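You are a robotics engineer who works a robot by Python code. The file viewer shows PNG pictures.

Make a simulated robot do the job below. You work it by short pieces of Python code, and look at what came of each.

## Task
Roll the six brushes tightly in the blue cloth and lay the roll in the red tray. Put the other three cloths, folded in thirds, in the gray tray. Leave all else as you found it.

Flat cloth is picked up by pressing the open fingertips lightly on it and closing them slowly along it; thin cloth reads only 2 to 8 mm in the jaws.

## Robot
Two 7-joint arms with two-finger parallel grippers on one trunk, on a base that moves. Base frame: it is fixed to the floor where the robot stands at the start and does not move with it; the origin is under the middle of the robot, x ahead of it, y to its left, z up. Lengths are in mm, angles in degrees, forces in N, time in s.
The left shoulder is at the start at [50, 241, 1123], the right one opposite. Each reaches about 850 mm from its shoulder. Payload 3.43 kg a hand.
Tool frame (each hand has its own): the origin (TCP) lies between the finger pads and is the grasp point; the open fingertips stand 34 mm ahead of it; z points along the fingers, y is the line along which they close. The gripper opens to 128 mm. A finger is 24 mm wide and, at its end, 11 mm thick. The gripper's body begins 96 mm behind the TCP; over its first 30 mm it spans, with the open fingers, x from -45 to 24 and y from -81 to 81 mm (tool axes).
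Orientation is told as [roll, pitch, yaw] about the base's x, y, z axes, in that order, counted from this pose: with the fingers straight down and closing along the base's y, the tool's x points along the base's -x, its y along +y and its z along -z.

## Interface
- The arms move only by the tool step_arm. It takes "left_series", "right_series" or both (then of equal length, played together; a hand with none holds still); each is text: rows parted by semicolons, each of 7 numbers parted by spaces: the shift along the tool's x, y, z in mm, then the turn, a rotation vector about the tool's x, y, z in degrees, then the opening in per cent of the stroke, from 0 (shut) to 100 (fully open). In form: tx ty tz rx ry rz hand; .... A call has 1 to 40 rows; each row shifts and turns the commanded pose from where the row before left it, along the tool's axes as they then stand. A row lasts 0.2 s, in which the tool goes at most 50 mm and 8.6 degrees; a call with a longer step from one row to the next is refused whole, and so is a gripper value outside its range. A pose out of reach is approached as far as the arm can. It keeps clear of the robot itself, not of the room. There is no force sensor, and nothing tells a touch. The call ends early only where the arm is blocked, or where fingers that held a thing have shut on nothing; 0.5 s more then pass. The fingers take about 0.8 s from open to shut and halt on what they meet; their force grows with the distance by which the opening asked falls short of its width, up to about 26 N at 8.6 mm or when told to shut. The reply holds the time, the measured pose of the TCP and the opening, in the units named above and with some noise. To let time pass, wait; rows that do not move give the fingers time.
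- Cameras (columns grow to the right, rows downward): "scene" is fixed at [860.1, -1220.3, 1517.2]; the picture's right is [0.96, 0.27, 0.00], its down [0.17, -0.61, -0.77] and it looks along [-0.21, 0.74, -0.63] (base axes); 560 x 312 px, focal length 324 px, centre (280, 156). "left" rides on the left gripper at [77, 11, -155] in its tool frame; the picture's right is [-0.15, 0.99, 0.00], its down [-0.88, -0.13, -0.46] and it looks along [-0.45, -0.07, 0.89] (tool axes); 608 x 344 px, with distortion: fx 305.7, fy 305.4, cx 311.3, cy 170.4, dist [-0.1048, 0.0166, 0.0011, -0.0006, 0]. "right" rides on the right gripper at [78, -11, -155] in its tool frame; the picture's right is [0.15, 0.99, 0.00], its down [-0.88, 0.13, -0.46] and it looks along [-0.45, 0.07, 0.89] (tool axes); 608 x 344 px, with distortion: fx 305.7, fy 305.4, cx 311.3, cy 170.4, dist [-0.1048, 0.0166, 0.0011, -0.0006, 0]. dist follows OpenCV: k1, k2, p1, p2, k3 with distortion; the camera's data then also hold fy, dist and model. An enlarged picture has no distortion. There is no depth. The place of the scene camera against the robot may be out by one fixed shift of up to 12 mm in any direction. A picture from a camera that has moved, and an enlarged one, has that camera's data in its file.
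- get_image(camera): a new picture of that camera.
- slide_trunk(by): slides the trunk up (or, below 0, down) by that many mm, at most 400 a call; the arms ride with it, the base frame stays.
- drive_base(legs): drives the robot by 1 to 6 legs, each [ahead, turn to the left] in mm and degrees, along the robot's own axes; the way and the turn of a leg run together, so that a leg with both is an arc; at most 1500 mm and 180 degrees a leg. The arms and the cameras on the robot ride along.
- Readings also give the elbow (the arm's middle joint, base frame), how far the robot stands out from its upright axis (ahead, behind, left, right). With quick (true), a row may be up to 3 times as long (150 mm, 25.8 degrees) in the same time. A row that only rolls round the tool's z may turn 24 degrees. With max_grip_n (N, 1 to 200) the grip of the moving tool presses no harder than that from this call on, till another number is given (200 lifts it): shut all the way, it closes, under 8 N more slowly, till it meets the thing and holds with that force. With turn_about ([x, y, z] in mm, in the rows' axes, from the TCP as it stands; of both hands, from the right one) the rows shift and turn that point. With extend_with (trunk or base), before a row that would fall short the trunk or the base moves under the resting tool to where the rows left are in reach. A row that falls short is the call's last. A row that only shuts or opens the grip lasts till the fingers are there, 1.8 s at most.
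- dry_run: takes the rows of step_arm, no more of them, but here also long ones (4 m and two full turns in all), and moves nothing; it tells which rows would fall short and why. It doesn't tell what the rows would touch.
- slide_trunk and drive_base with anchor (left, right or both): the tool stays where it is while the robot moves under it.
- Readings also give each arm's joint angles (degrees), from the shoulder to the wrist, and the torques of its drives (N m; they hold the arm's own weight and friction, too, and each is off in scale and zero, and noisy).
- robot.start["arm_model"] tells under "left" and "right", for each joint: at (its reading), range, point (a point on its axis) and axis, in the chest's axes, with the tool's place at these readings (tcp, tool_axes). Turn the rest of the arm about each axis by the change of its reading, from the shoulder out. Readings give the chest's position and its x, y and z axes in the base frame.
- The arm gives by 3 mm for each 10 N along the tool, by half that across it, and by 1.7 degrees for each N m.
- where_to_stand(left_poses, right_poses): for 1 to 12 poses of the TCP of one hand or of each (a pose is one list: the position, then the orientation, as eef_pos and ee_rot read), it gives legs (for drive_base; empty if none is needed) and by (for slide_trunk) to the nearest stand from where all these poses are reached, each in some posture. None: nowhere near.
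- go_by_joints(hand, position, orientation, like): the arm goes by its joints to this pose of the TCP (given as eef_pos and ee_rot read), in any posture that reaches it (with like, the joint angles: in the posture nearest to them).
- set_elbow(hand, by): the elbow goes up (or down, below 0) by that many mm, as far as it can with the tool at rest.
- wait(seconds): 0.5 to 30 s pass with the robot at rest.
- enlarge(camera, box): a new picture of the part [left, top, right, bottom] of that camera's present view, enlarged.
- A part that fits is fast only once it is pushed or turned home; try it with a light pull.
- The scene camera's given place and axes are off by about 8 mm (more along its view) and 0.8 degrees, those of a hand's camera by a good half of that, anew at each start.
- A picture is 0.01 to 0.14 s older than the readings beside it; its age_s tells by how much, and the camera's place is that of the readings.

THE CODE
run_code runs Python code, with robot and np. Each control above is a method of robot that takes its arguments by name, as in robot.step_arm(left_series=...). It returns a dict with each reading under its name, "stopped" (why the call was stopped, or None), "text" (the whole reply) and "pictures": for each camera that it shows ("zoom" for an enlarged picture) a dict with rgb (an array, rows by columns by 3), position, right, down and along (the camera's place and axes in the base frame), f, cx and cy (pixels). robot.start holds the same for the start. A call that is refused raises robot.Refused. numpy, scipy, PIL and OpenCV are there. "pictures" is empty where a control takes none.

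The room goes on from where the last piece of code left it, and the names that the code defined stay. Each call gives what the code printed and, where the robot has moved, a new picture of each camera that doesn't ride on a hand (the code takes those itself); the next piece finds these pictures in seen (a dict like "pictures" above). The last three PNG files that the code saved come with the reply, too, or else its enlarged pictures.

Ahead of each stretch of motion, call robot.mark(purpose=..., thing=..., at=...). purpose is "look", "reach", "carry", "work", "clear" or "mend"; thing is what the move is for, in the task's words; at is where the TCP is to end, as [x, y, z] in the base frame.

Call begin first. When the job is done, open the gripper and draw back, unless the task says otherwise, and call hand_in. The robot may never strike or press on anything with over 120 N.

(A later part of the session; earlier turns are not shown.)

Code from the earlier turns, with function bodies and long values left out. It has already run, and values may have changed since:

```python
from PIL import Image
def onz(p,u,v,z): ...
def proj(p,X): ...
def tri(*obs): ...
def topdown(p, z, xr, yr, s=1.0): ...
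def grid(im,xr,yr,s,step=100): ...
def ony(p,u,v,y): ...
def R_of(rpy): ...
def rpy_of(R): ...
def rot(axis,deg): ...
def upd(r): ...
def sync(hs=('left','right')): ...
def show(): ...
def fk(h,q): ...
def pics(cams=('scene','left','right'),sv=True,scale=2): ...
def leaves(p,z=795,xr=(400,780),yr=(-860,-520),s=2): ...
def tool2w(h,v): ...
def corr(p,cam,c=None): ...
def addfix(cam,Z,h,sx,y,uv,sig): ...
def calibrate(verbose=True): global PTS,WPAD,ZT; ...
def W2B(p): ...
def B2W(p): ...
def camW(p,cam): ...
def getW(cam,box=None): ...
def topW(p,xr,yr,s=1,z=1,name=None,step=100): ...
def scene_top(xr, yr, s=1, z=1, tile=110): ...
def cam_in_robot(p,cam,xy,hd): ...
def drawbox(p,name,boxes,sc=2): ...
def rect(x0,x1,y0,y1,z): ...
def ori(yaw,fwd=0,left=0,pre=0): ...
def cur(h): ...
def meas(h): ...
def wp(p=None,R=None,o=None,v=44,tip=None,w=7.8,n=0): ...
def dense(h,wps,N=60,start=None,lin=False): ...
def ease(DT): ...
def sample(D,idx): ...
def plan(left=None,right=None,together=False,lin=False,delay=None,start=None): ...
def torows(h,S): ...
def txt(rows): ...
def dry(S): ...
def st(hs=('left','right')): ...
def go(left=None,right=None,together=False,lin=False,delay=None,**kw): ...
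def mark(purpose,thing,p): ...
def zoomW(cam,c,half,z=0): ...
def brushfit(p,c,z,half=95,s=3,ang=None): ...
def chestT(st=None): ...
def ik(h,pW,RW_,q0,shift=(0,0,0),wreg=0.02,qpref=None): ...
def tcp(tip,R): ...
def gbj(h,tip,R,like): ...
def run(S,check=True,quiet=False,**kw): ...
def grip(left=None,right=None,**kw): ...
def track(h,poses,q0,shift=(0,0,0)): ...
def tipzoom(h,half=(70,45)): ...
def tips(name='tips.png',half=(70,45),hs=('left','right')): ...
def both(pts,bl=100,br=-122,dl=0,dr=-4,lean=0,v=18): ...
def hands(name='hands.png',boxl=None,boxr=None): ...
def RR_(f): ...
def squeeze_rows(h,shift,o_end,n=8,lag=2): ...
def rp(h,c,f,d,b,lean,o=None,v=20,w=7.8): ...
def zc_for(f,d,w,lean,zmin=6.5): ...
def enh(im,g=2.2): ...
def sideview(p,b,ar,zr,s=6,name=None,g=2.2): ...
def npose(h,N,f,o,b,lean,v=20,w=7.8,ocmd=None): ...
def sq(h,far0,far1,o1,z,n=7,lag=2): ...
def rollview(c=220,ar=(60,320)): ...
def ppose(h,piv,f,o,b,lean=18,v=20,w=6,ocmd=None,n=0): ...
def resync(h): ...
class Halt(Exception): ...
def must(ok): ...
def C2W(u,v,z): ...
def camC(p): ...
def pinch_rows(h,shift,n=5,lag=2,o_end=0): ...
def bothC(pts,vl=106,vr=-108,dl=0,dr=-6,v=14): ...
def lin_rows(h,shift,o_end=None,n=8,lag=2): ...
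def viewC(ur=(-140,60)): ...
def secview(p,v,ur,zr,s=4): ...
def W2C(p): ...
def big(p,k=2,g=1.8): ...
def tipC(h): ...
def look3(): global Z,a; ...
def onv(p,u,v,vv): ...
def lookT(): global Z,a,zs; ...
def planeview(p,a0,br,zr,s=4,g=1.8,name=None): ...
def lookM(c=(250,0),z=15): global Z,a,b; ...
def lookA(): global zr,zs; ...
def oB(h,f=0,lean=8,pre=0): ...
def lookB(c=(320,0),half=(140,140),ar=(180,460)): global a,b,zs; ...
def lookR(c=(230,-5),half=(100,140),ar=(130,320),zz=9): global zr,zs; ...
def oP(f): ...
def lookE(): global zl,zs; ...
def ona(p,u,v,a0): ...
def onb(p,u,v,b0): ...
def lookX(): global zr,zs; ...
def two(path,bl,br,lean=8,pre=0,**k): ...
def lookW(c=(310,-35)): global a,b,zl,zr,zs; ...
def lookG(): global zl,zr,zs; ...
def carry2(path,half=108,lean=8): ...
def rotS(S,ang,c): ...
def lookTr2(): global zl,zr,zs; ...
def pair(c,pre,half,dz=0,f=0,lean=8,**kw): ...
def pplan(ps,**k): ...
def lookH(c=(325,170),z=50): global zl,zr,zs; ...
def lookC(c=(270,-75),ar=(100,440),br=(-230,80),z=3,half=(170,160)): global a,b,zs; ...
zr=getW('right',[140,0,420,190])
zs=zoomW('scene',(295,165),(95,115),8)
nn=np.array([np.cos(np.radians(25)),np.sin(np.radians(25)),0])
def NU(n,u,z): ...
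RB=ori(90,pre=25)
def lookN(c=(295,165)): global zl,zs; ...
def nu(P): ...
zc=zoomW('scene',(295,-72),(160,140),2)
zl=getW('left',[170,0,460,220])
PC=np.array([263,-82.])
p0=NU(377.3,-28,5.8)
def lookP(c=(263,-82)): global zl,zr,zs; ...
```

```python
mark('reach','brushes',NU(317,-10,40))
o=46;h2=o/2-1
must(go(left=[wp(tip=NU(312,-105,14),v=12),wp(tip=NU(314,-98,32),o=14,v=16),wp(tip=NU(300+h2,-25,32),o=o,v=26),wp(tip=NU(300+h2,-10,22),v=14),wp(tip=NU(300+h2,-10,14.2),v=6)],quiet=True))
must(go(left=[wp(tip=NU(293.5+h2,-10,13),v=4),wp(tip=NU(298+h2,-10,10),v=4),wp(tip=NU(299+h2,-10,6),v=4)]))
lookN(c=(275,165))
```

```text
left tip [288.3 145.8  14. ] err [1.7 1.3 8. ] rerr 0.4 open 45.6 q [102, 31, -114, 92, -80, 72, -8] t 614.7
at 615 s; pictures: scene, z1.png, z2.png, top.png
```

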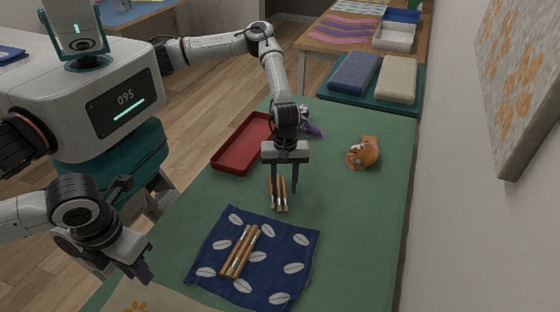

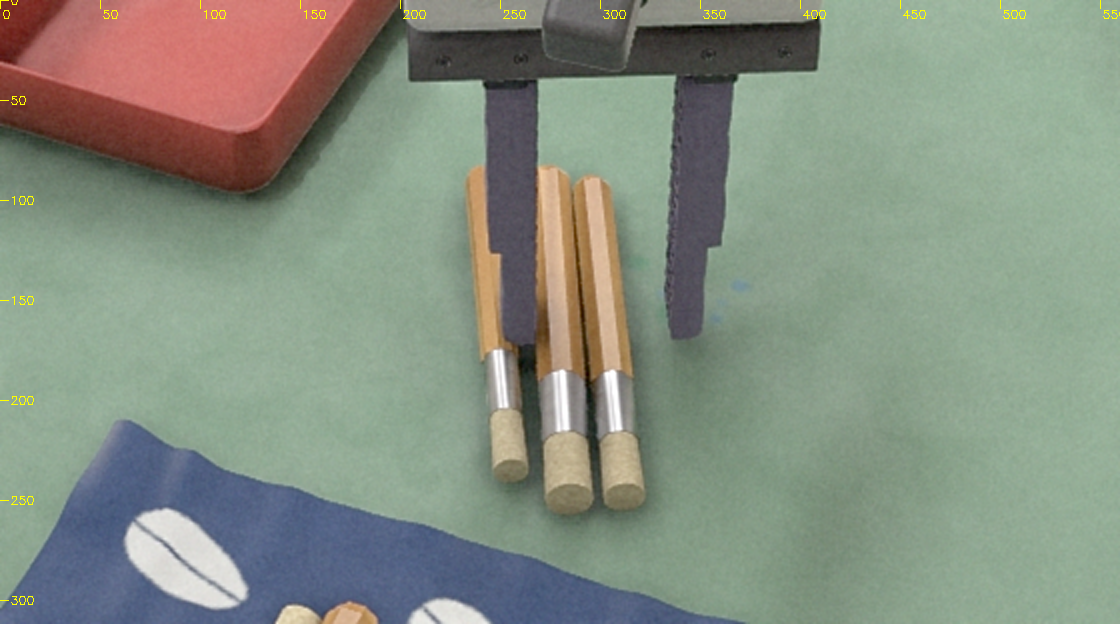

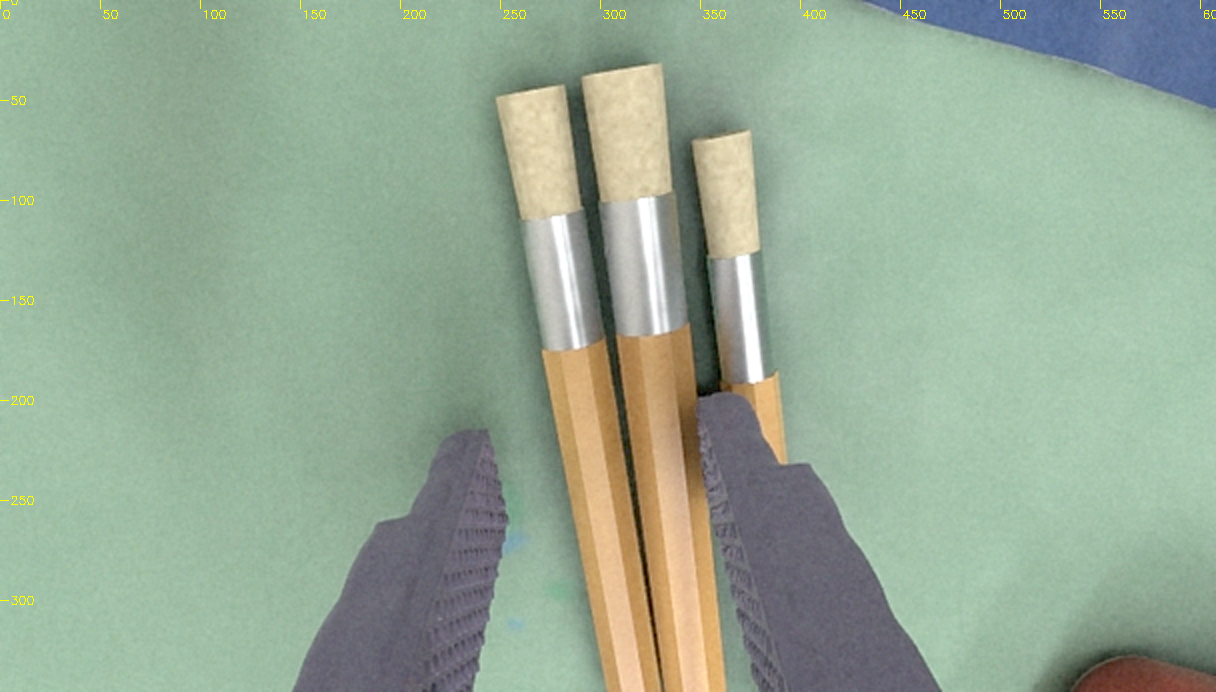

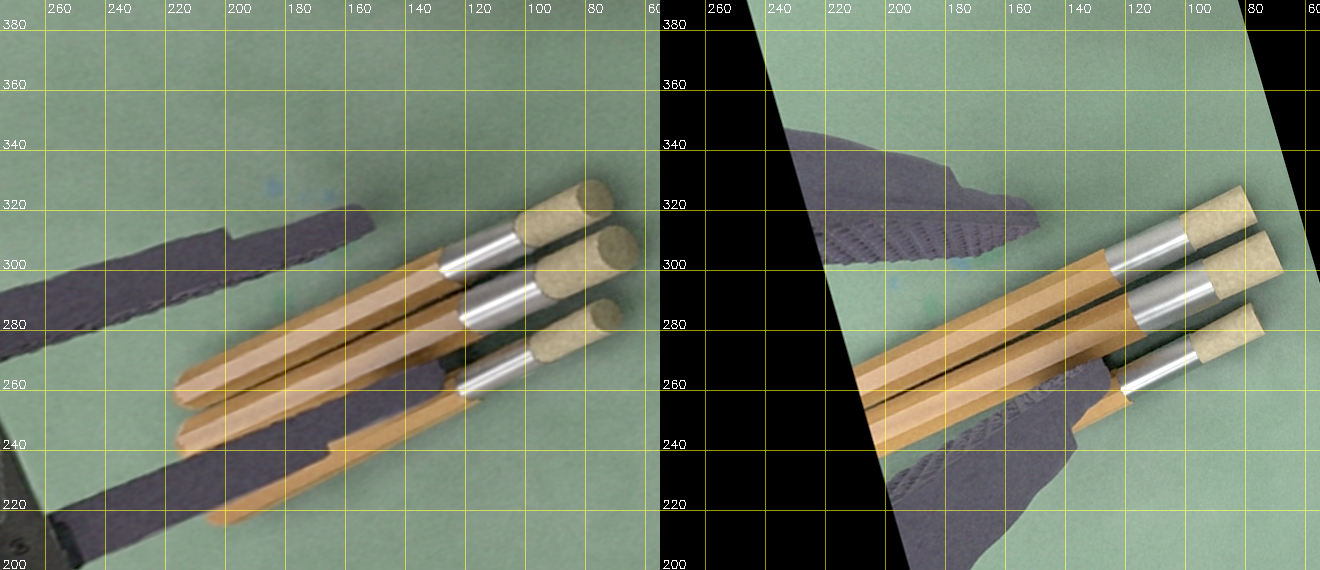

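```python
mark('mend','brushes',NU(318,-10,40))
must(go(left=[wp(tip=NU(299+h2,-10,13.4),v=8)],quiet=True))
must(go(left=[wp(tip=NU(287+h2,-10,13.2),v=5),wp(tip=NU(286+h2,-10,18),v=5),wp(tip=NU(298+h2,-10,18),v=8)],lin=True))
lookN(c=(275,165))
```

```text
left tip [286.6 144.8  18.6] err [0.9 0.5 0.6] rerr 0.1 open 46.1 q [102, 31, -114, 93, -80, 72, -7] t 617.5
at 618 s; pictures: scene, z1.png, z2.png, top.png
```

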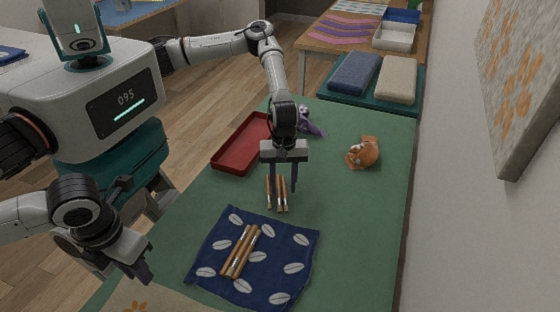

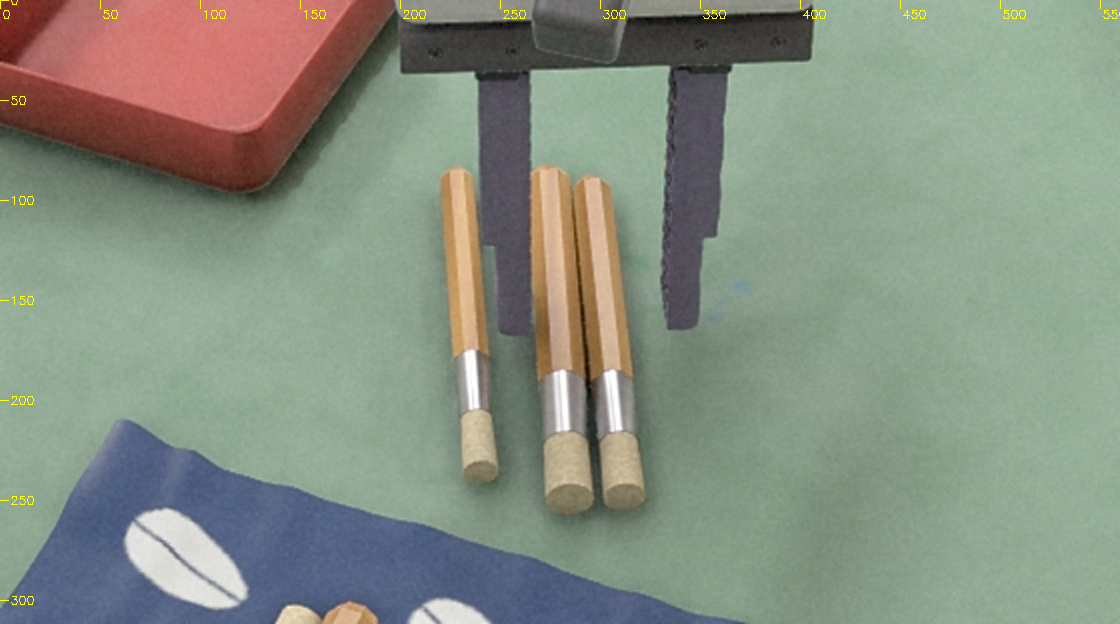

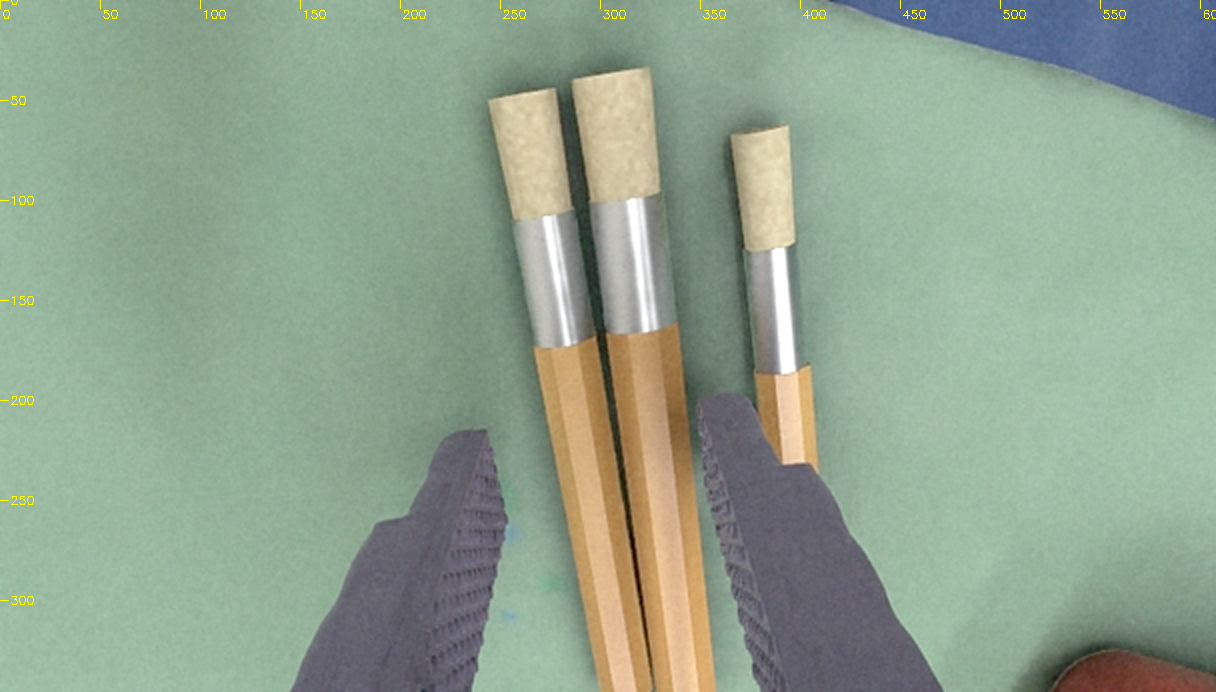

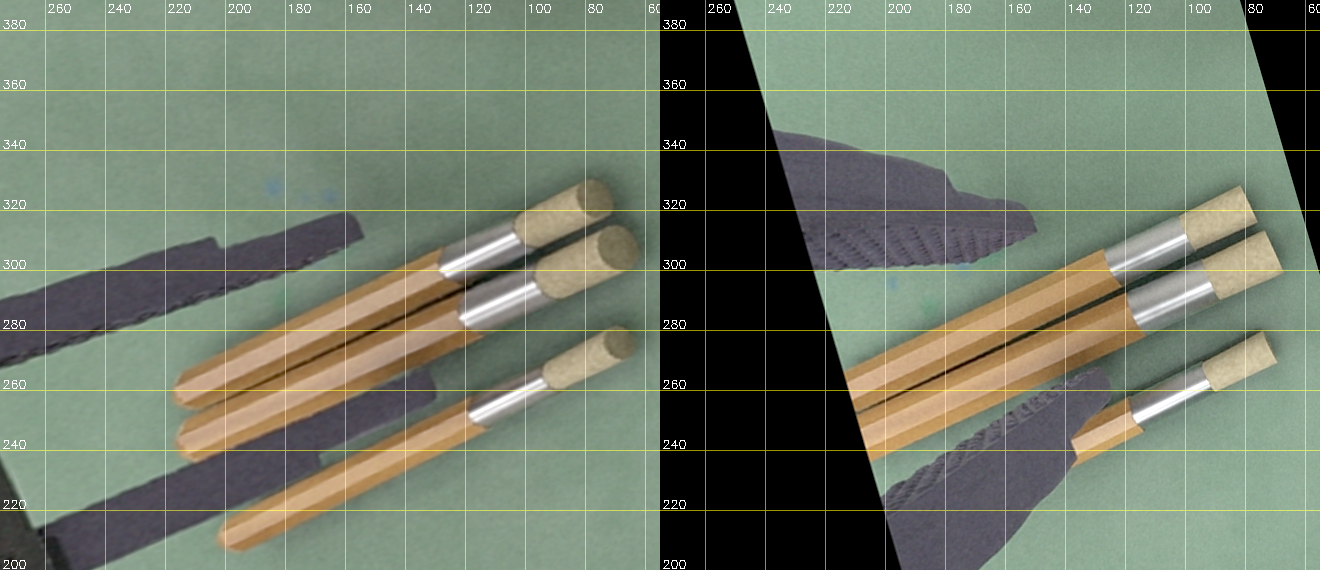

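```python
mark('reach','brushes',NU(316.5,-10,40))
must(go(left=[wp(tip=NU(298+h2,-10,6),v=10)],quiet=True))
must(run({'left':pinch_rows('left',nn*-4,n=3,lag=1,o_end=15)},max_grip_n=10))
print(meas('left')[2]);assert 26<meas('left')[2]<32
mark('carry','brushes',[PC[0],PC[1],56])
p0=NU(316,-10,6)
must(go(left=[wp(tip=p0+[0,-4,34],v=22),wp(tip=[272,40,66],R=ori(90,pre=13)),wp(tip=[PC[0],PC[1]+5,48],R=ori(90,pre=0.5)),wp(tip=[PC[0],PC[1]+1,28],R=ori(90,pre=0.5),v=12)]))
lookP()
```

```text
left tip [283.4 143.6   5.8] err [ 1.2  0.9 -0.2] rerr 0.2 open 29.0 q [101, 31, -114, 93, -81, 71, -6] t 619.9
29.0
left tip [263.8 -80.5  27.7] err [ 0.6  0.4 -0.3] rerr 0.3 open 29.0 q [98, -4, -107, 70, -77, 77, -18] t 622.3
at 623 s; pictures: scene, z1.png, hands.png, top.png
```

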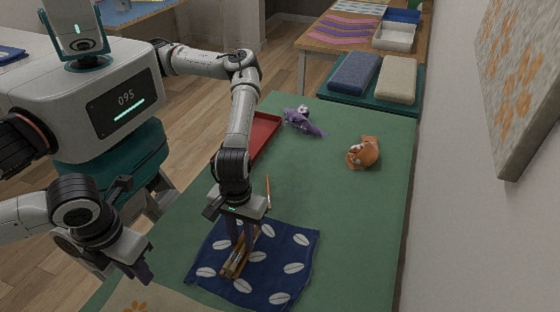

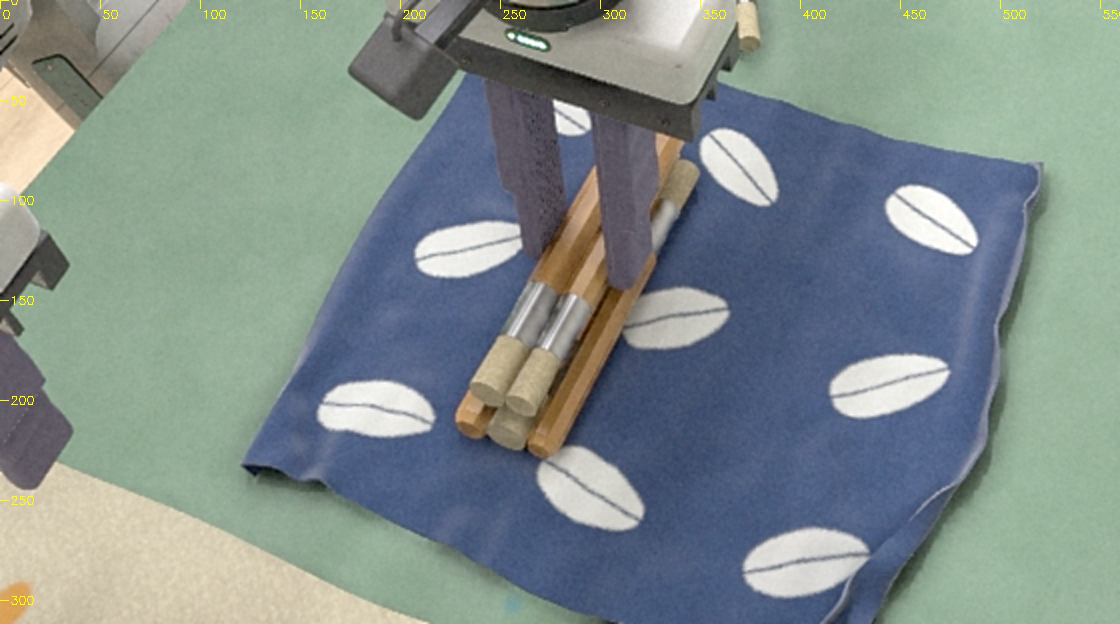

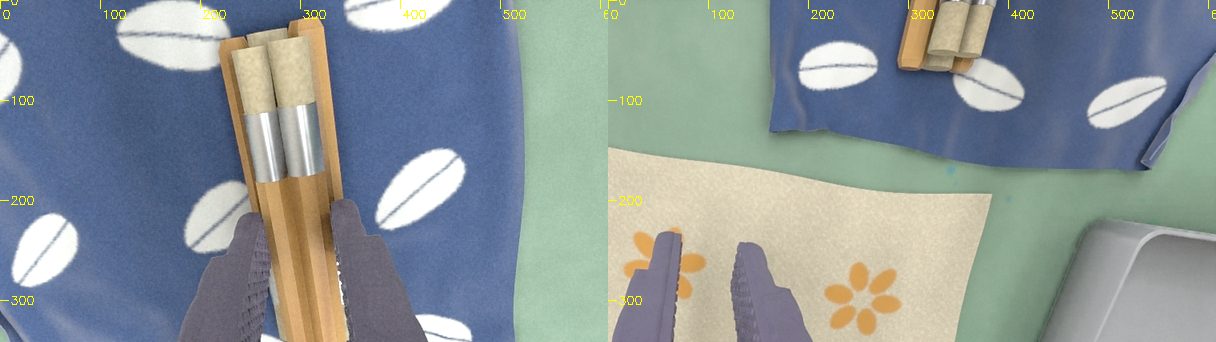

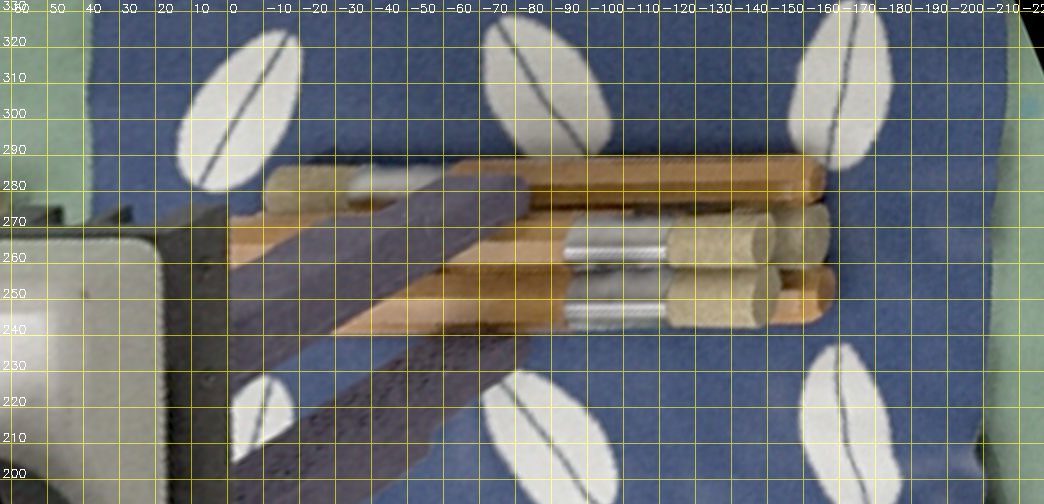

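```python
must(go(left=[wp(tip=[PC[0],PC[1]+1,22.2],v=5)],quiet=True))
mark('clear','brushes',[PC[0],PC[1]+10,90])
p,R,_=cur('left')
S={'left':[(p+[0,0,-dz],R,o_) for dz,o_ in[(0,27),(0,27),(0.3,31),(0.6,35),(0.8,39),(1,43),(1,47),(1,47)]]}
must(run(S,check=False,quiet=True,max_grip_n=200))
must(go(left=[wp(tip=[PC[0],PC[1]+1,45],v=16),wp(tip=[PC[0]-2,PC[1]+22,66],R=ori(90,pre=4))]))
lookP()
```

```text
left tip [261.7 -59.6  66.1] err [0.6 0.6 0.1] rerr 0.4 open 47.0 q [102, 1, -104, 76, -75, 79, -14] t 630.0
at 630 s; pictures: scene, z1.png, hands.png, top.png
```

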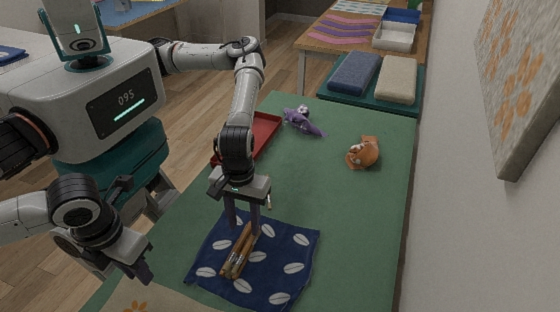

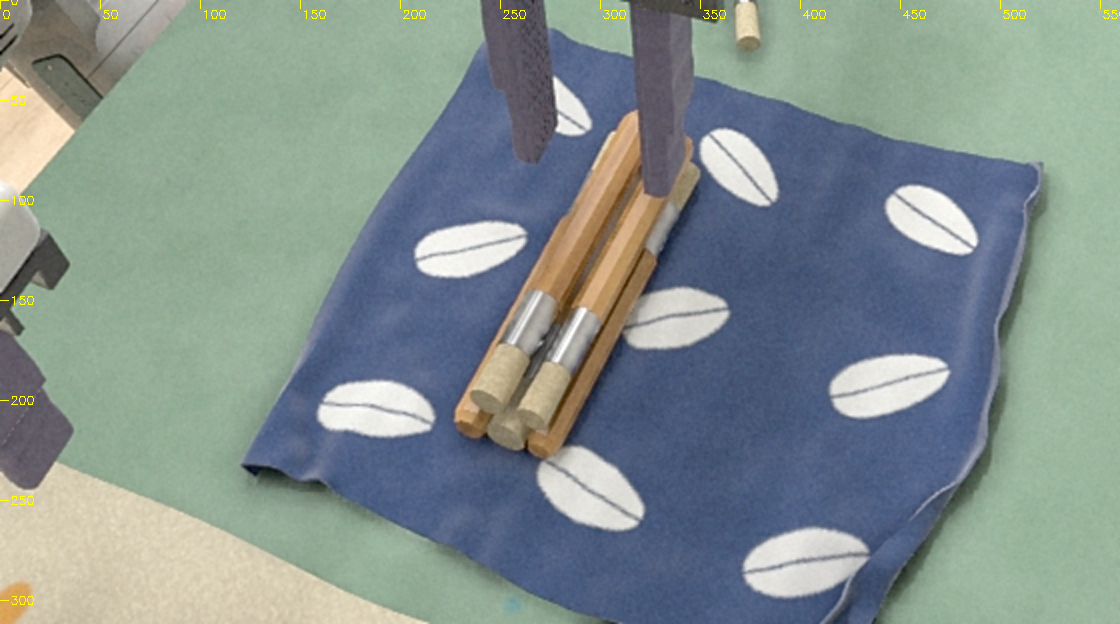

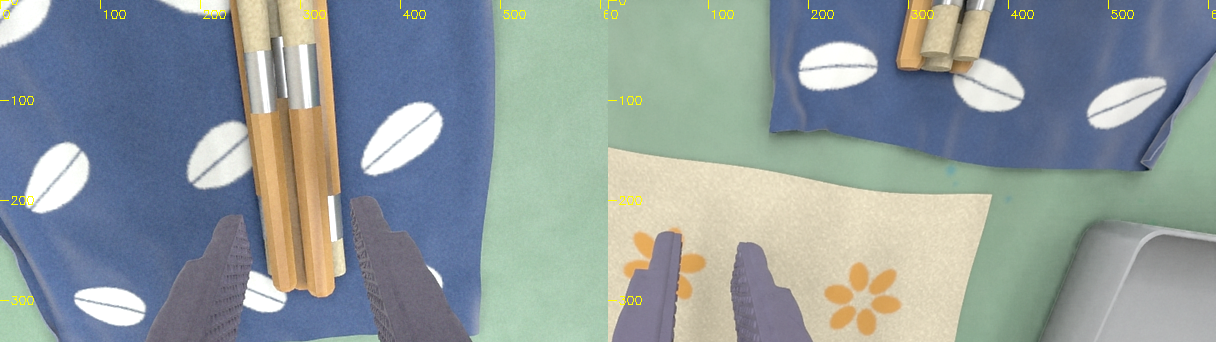

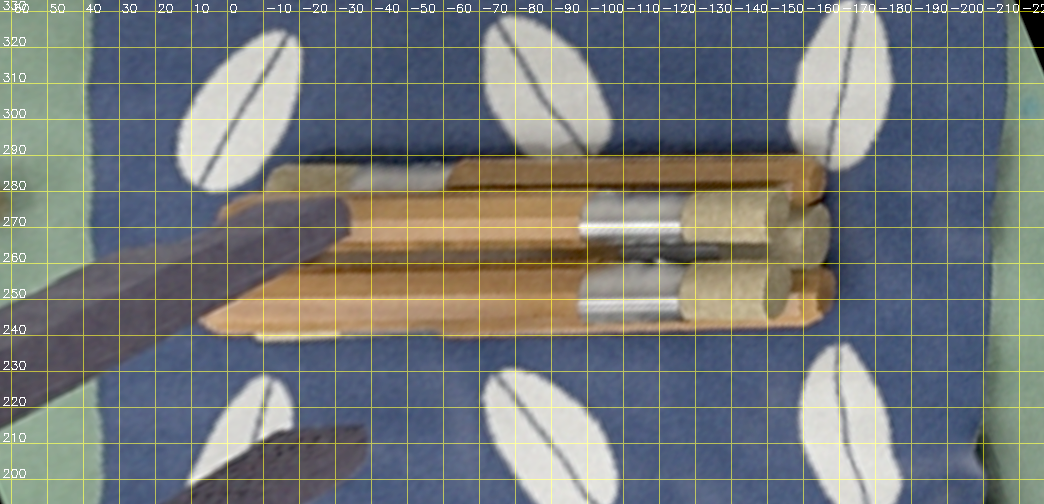

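```python
RB6=ori(90,pre=26.3)
mark('reach','brushes',[243,135,40])
must(go(left=[wp(tip=[250,70,64],R=ori(90,pre=18),o=36),wp(tip=[242.5,132,34],R=RB6),wp(tip=[242.5,134,5.8],v=16)],quiet=True))
must(grip(left=0,max_grip_n=10,quiet=True));print(meas('left')[2]);assert 9<meas('left')[2]<14
mark('carry','brushes',[PC[0],PC[1],70])
must(go(left=[wp(tip=[243,130,44],v=22),wp(tip=[256,30,74],R=ori(90,pre=13)),wp(tip=[PC[0]+0.5,PC[1]+5,58],R=ori(90,pre=0.5)),wp(tip=[PC[0]+0.5,PC[1]+1,42],R=ori(90,pre=0.5),v=12)]))
lookP()
```

```text
11.5
left tip [264.5 -80.9  41.7] err [ 1.   0.1 -0.3] rerr 0.2 open 11.5 q [99, -4, -106, 70, -76, 78, -18] t 636.1
at 636 s; pictures: scene, z1.png, hands.png, top.png
```

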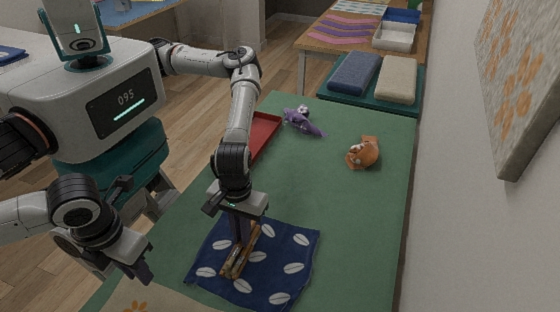

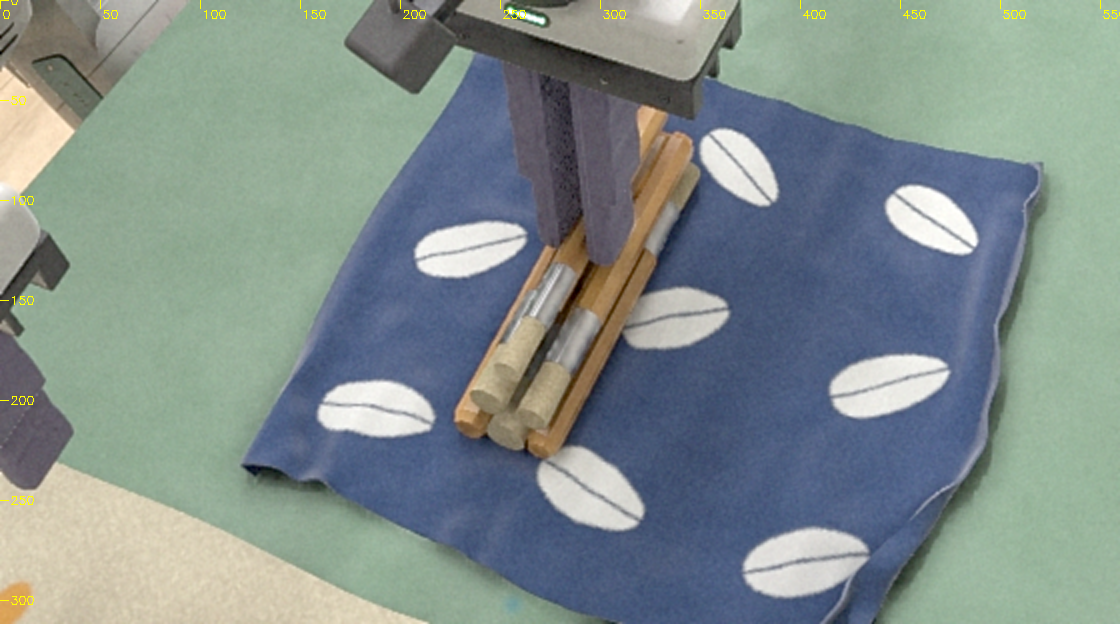

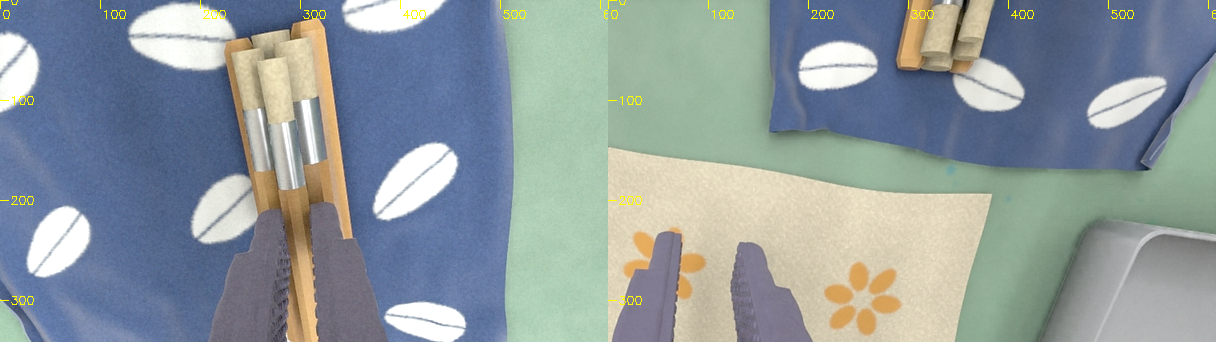

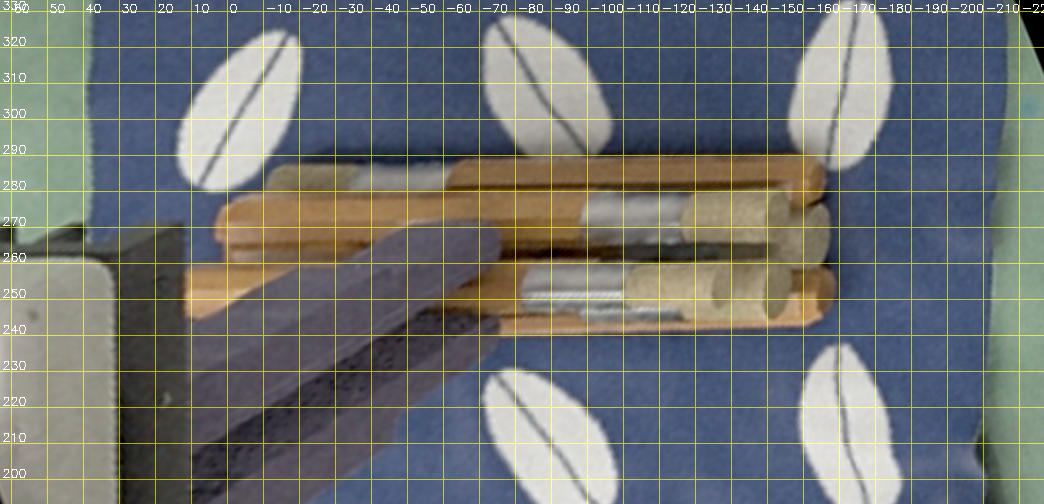

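```python
must(go(left=[wp(tip=[PC[0]+0.5,PC[1]+1,33.3],v=6)],quiet=True))
mark('clear','brushes',[PC[0],PC[1]+10,95])
must(grip(left=19,quiet=True,max_grip_n=200))
must(go(left=[wp(tip=[PC[0],PC[1]+2,56],v=18)],quiet=True))
mark('reach','blue cloth',[160,33,60])
bl,br=33,-196
must(go(left=[wp(tip=[225,-10,66],R=oB('left',lean=5),o=23),wp(tip=[160,bl,26],R=oB('left'),v=30)],right=[wp(tip=[160,-235,75],R=oB('right')),wp(tip=[177,br,26],R=oB('right'),v=30)],delay={'right':2}))
def lookE(ar=(120,320),brr=(-240,80),z=4,c=(230,-82),half=(110,150)):
    global zs,zl,zr
    zs=zoomW('scene',c,half,10);Image.fromarray(big(zs,2,1.7)).save('z1.png')
    zl=getW('left',[130,0,490,200]);zr=getW('right',[130,0,490,200]);Image.fromarray(np.hstack([big(zl,1,1.7),big(zr,1,1.7)])).save('hands.png')
    m=(brr[0]+brr[1])//2
    Image.fromarray(enh(np.hstack([topW(zl,ar,(m,brr[1]),3.2,z,step=10),topW(zr,ar,(brr[0],m),3.2,z,step=10)]),1.6)).save('top.png')
lookE()
```

```text
left tip [160.8  33.6  25.7] err [ 0.7  0.5 -0.3] rerr 0.2 open 23.5 q [102, 27, -110, 117, -86, 65, -3] t 640.3
right tip [ 177.2 -195.9   25.5] err [ 0.3  0.1 -0.5] rerr 0.2 open 24.5 q [112, 52, -122, 122, -82, 63, -26] t 640.3
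at 640 s; pictures: scene, z1.png, hands.png, top.png
```

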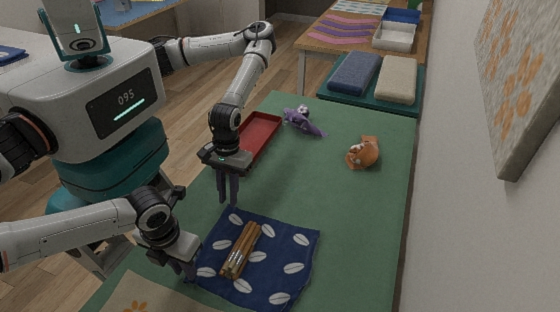

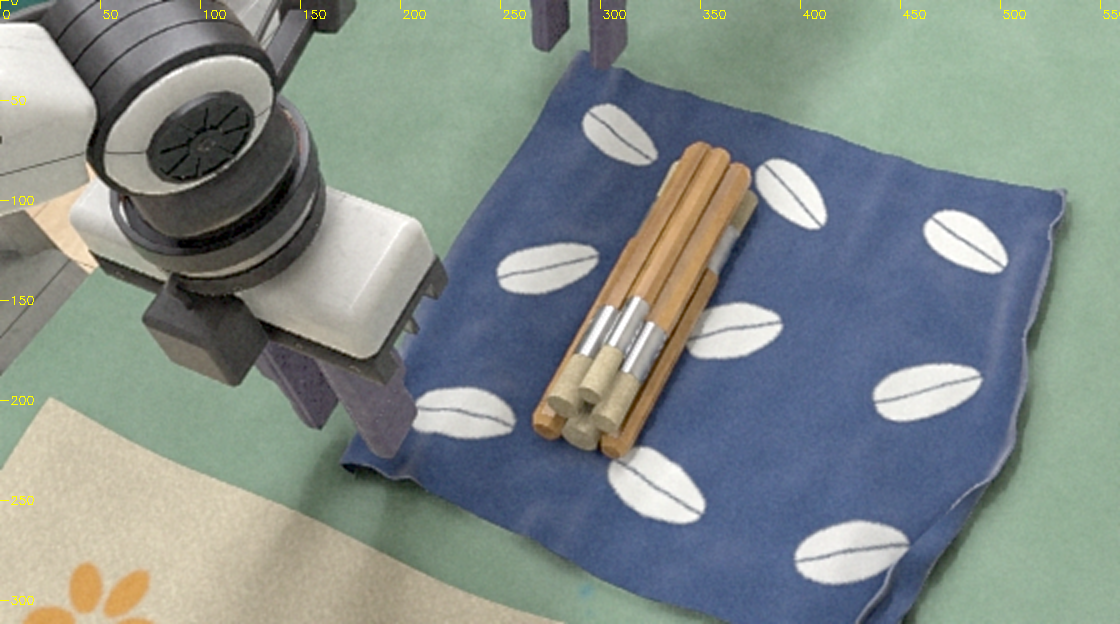

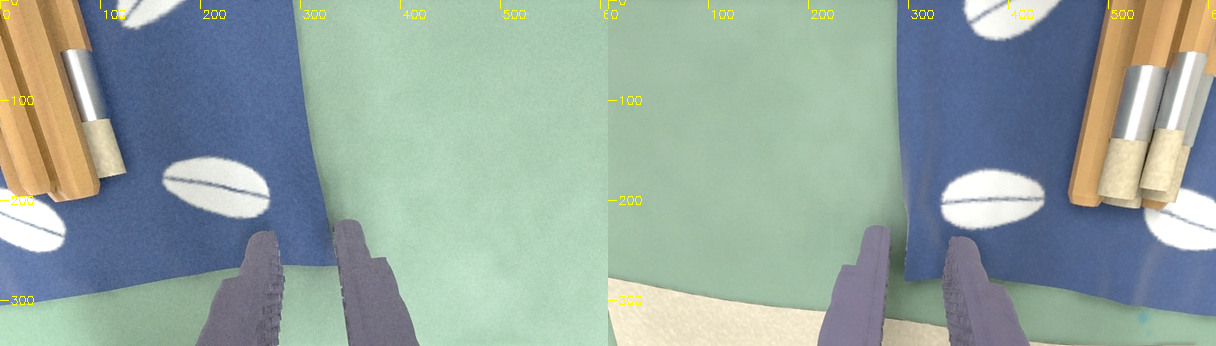

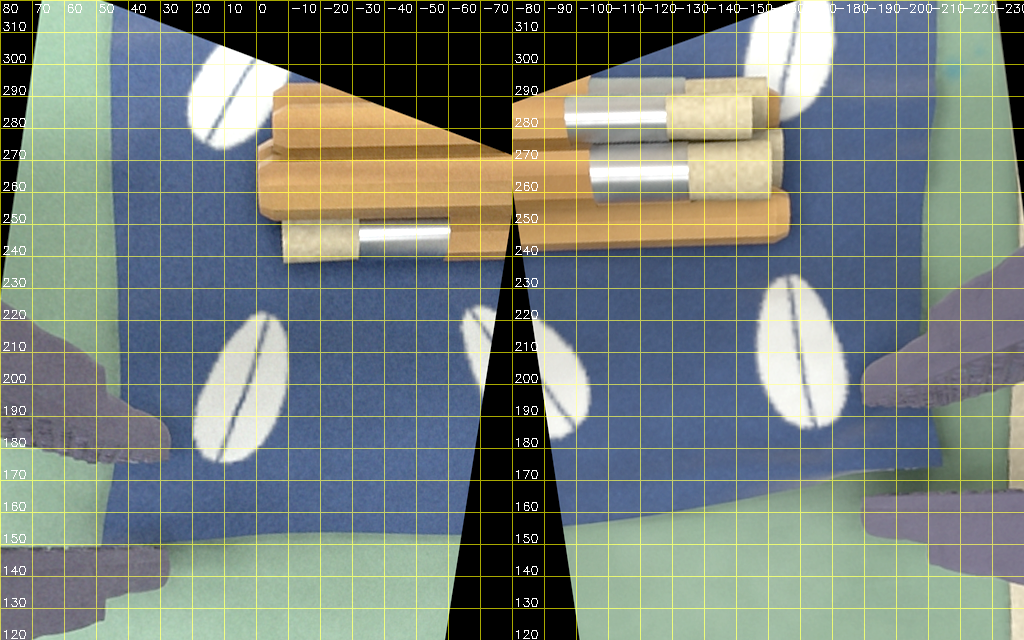

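```python
mark('reach','blue cloth',[165,33,37])
must(go(left=[wp(tip=[158.3,bl,3.6],v=12)],right=[wp(tip=[179.5,br,3.6],v=12)]))
must(run({'left':pinch_rows('left',[7,0,0]),'right':pinch_rows('right',[6,0,0])},check=False,max_grip_n=200))
mark('work','blue cloth',[172,33,60])
must(go(left=[wp(tip=[170,bl,24],v=12)],right=[wp(tip=[184,br,24],v=12)]))
lookE()
```

```text
left tip [159.7  33.7   4.9] err [1.3 0.6 1.3] rerr 0.2 open 23.5 q [101, 26, -112, 116, -89, 62, -2] t 641.2
right tip [ 179.5 -195.5    5.9] err [-0.1  0.4  2.3] rerr 0.2 open 24.3 q [109, 51, -123, 120, -85, 61, -26] t 641.2
left tip [166.5  33.2   5. ] err [1.1 0.3 1.4] rerr 0.3 open 2.4 q [101, 26, -112, 115, -88, 62, -3] t 643.3
right tip [ 184.8 -195.4    5.9] err [-0.9  0.7  2.3] rerr 0.4 open 7.2 q [108, 51, -123, 120, -85, 61, -26] t 643.3
left tip [171.5  34.   23.7] err [ 1.3  1.  -0.3] rerr 0.3 open 2.4 q [102, 27, -110, 115, -85, 64, -4] t 644.3
right tip [ 184.  -195.7   24. ] err [-0.2  0.4  0. ] rerr 0.3 open 7.2 q [110, 52, -121, 120, -83, 64, -26] t 644.3
at 644 s; pictures: scene, z1.png, hands.png, top.png
```

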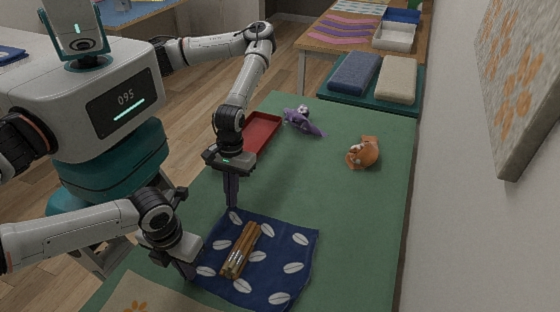

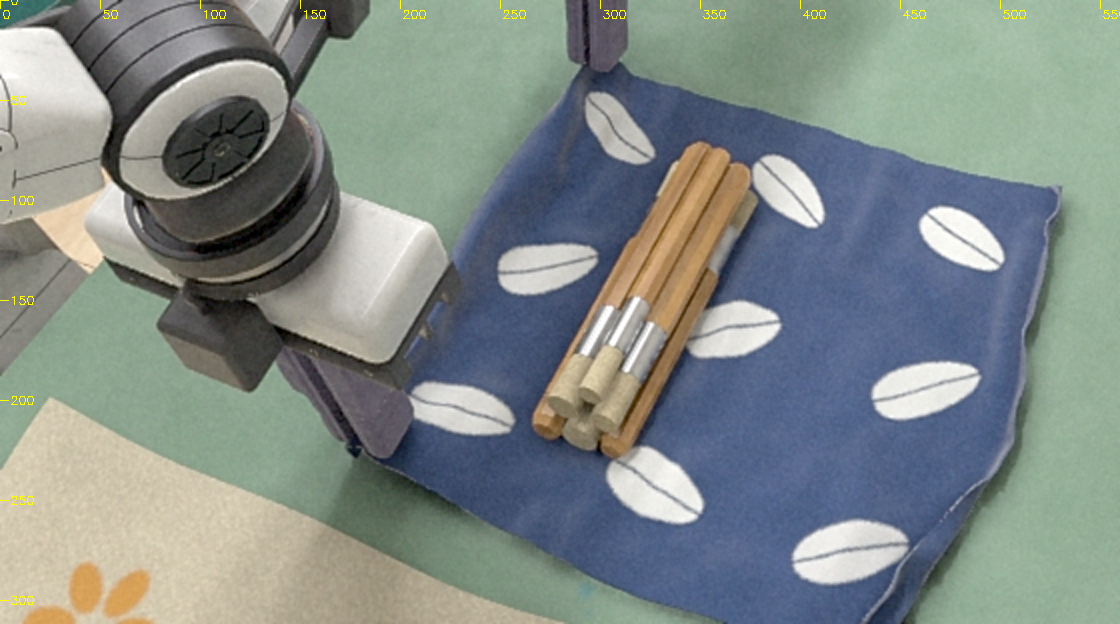

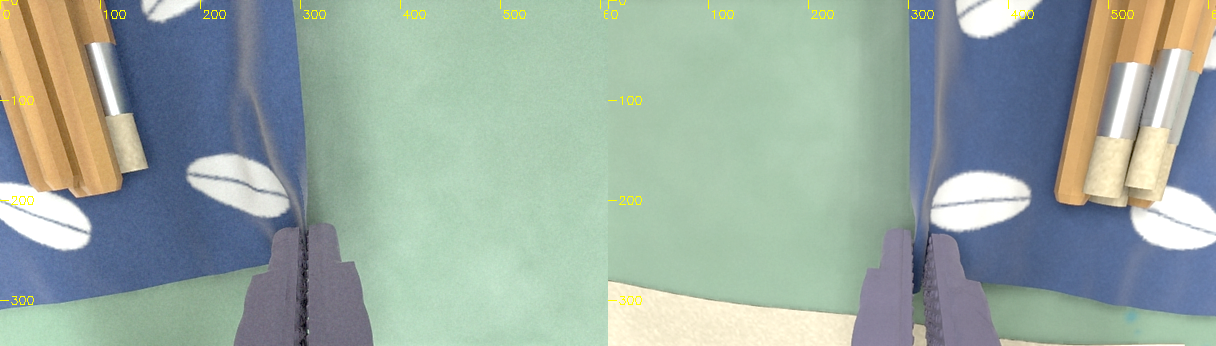

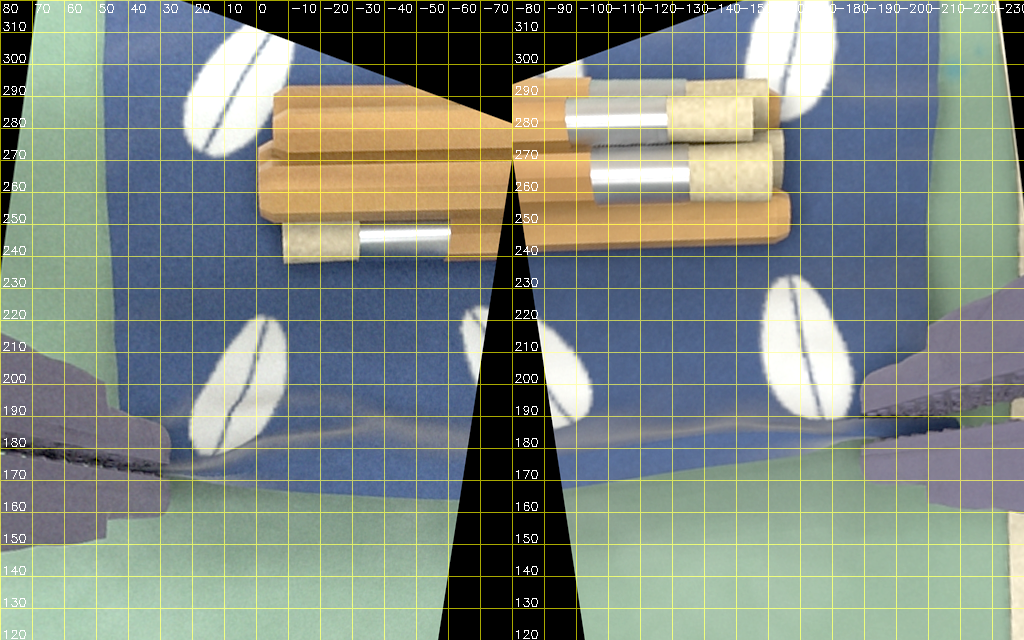

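```python
def two2(Lp,Rp,bl,br,lean=8):
    def mk(h,P_,b_):
        out=[]
        for q in P_:
            kw=dict(q[3]) if len(q)>3 else {};db=kw.pop('db',0)
            out.append(wp(tip=[q[0],b_+(-db if h=='left' else db),q[1]],R=oB(h,f=q[2],lean=lean),**kw))
        return out
    return plan(left=mk('left',Lp,bl),right=mk('right',Rp,br),together=True)
mark('work','blue cloth',[296,33,82])
v=dict(v=22)
must(run(two2([(196,60,0,v),(242,80,-6,v),(276,72,-14,v),(295,52,-20,dict(v=14))],[(205,50,0,v),(243,66,-6,v),(273,63,-14,v),(291,49,-20,dict(v=14))],bl,br)))
lookE(ar=(190,390),c=(270,-82))
```

```text
left tip [296.2  33.2  51.9] err [ 1.   0.2 -0. ] rerr 0.4 open 2.4 q [93, 9, -102, 53, -61, 91, -46] t 646.8
right tip [ 290.  -195.4   49.2] err [-1.1  0.5  0.3] rerr 0.3 open 3.4 q [100, 28, -114, 66, -56, 88, -58] t 646.8
at 647 s; pictures: scene, z1.png, hands.png, top.png
```

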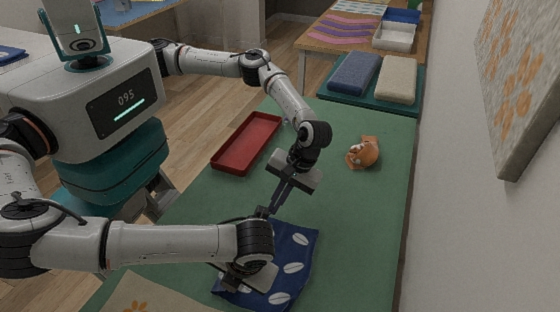

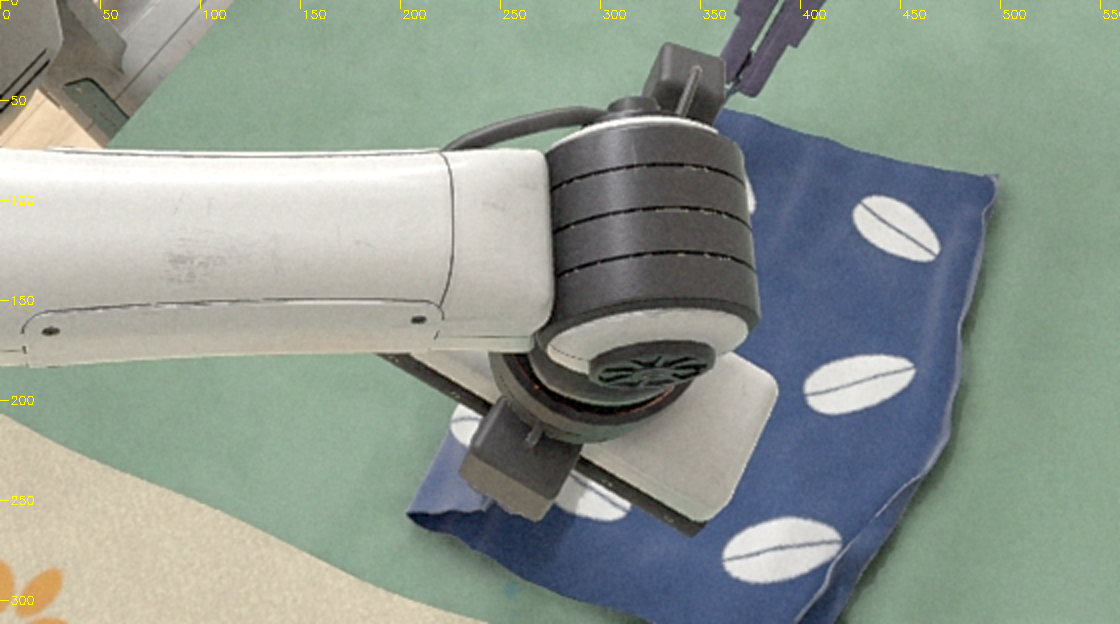

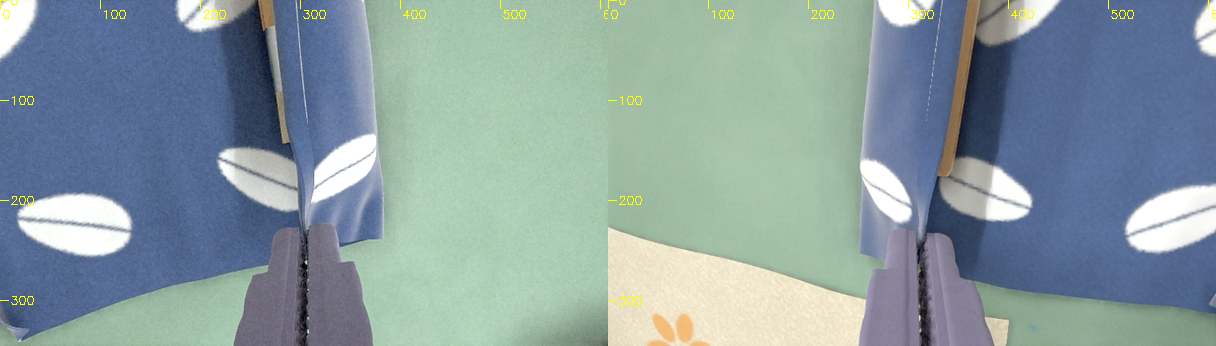

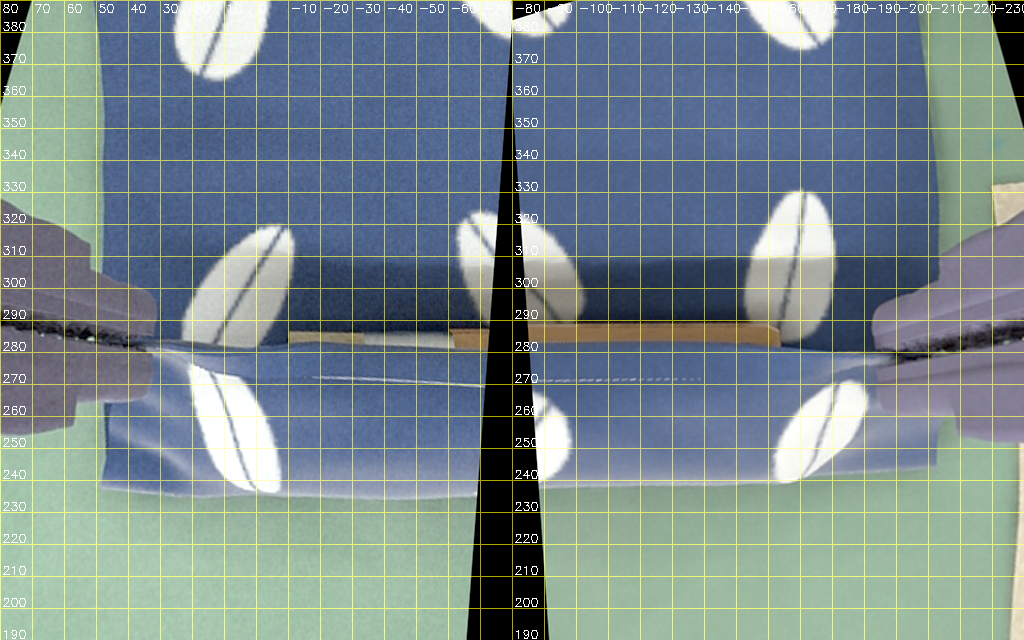

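```python
mark('work','blue cloth',[304,33,44])
v=dict(v=9)
must(run(two2([(301,26,-22,v),(303,12,-20,v)],[(297,26,-22,v),(299,13,-20,v)],bl,br)))
lookE(ar=(190,390),c=(270,-82))
zl=getW('left',[220,0,420,170]);zr=getW('right',[210,0,410,170]);Image.fromarray(np.hstack([big(zl,2,1.7),big(zr,2,1.7)])).save('z2.png')
```

```text
left tip [304.9  33.4  12.1] err [2.  0.4 0.1] rerr 0.2 open 2.4 q [89, 6, -103, 46, -63, 90, -50] t 648.6
right tip [ 298.7 -195.5   13.3] err [-0.3  0.4  0.3] rerr 0.2 open 2.6 q [96, 26, -115, 61, -57, 86, -60] t 648.6
at 649 s; pictures: scene, z1.png, hands.png, top.png
```

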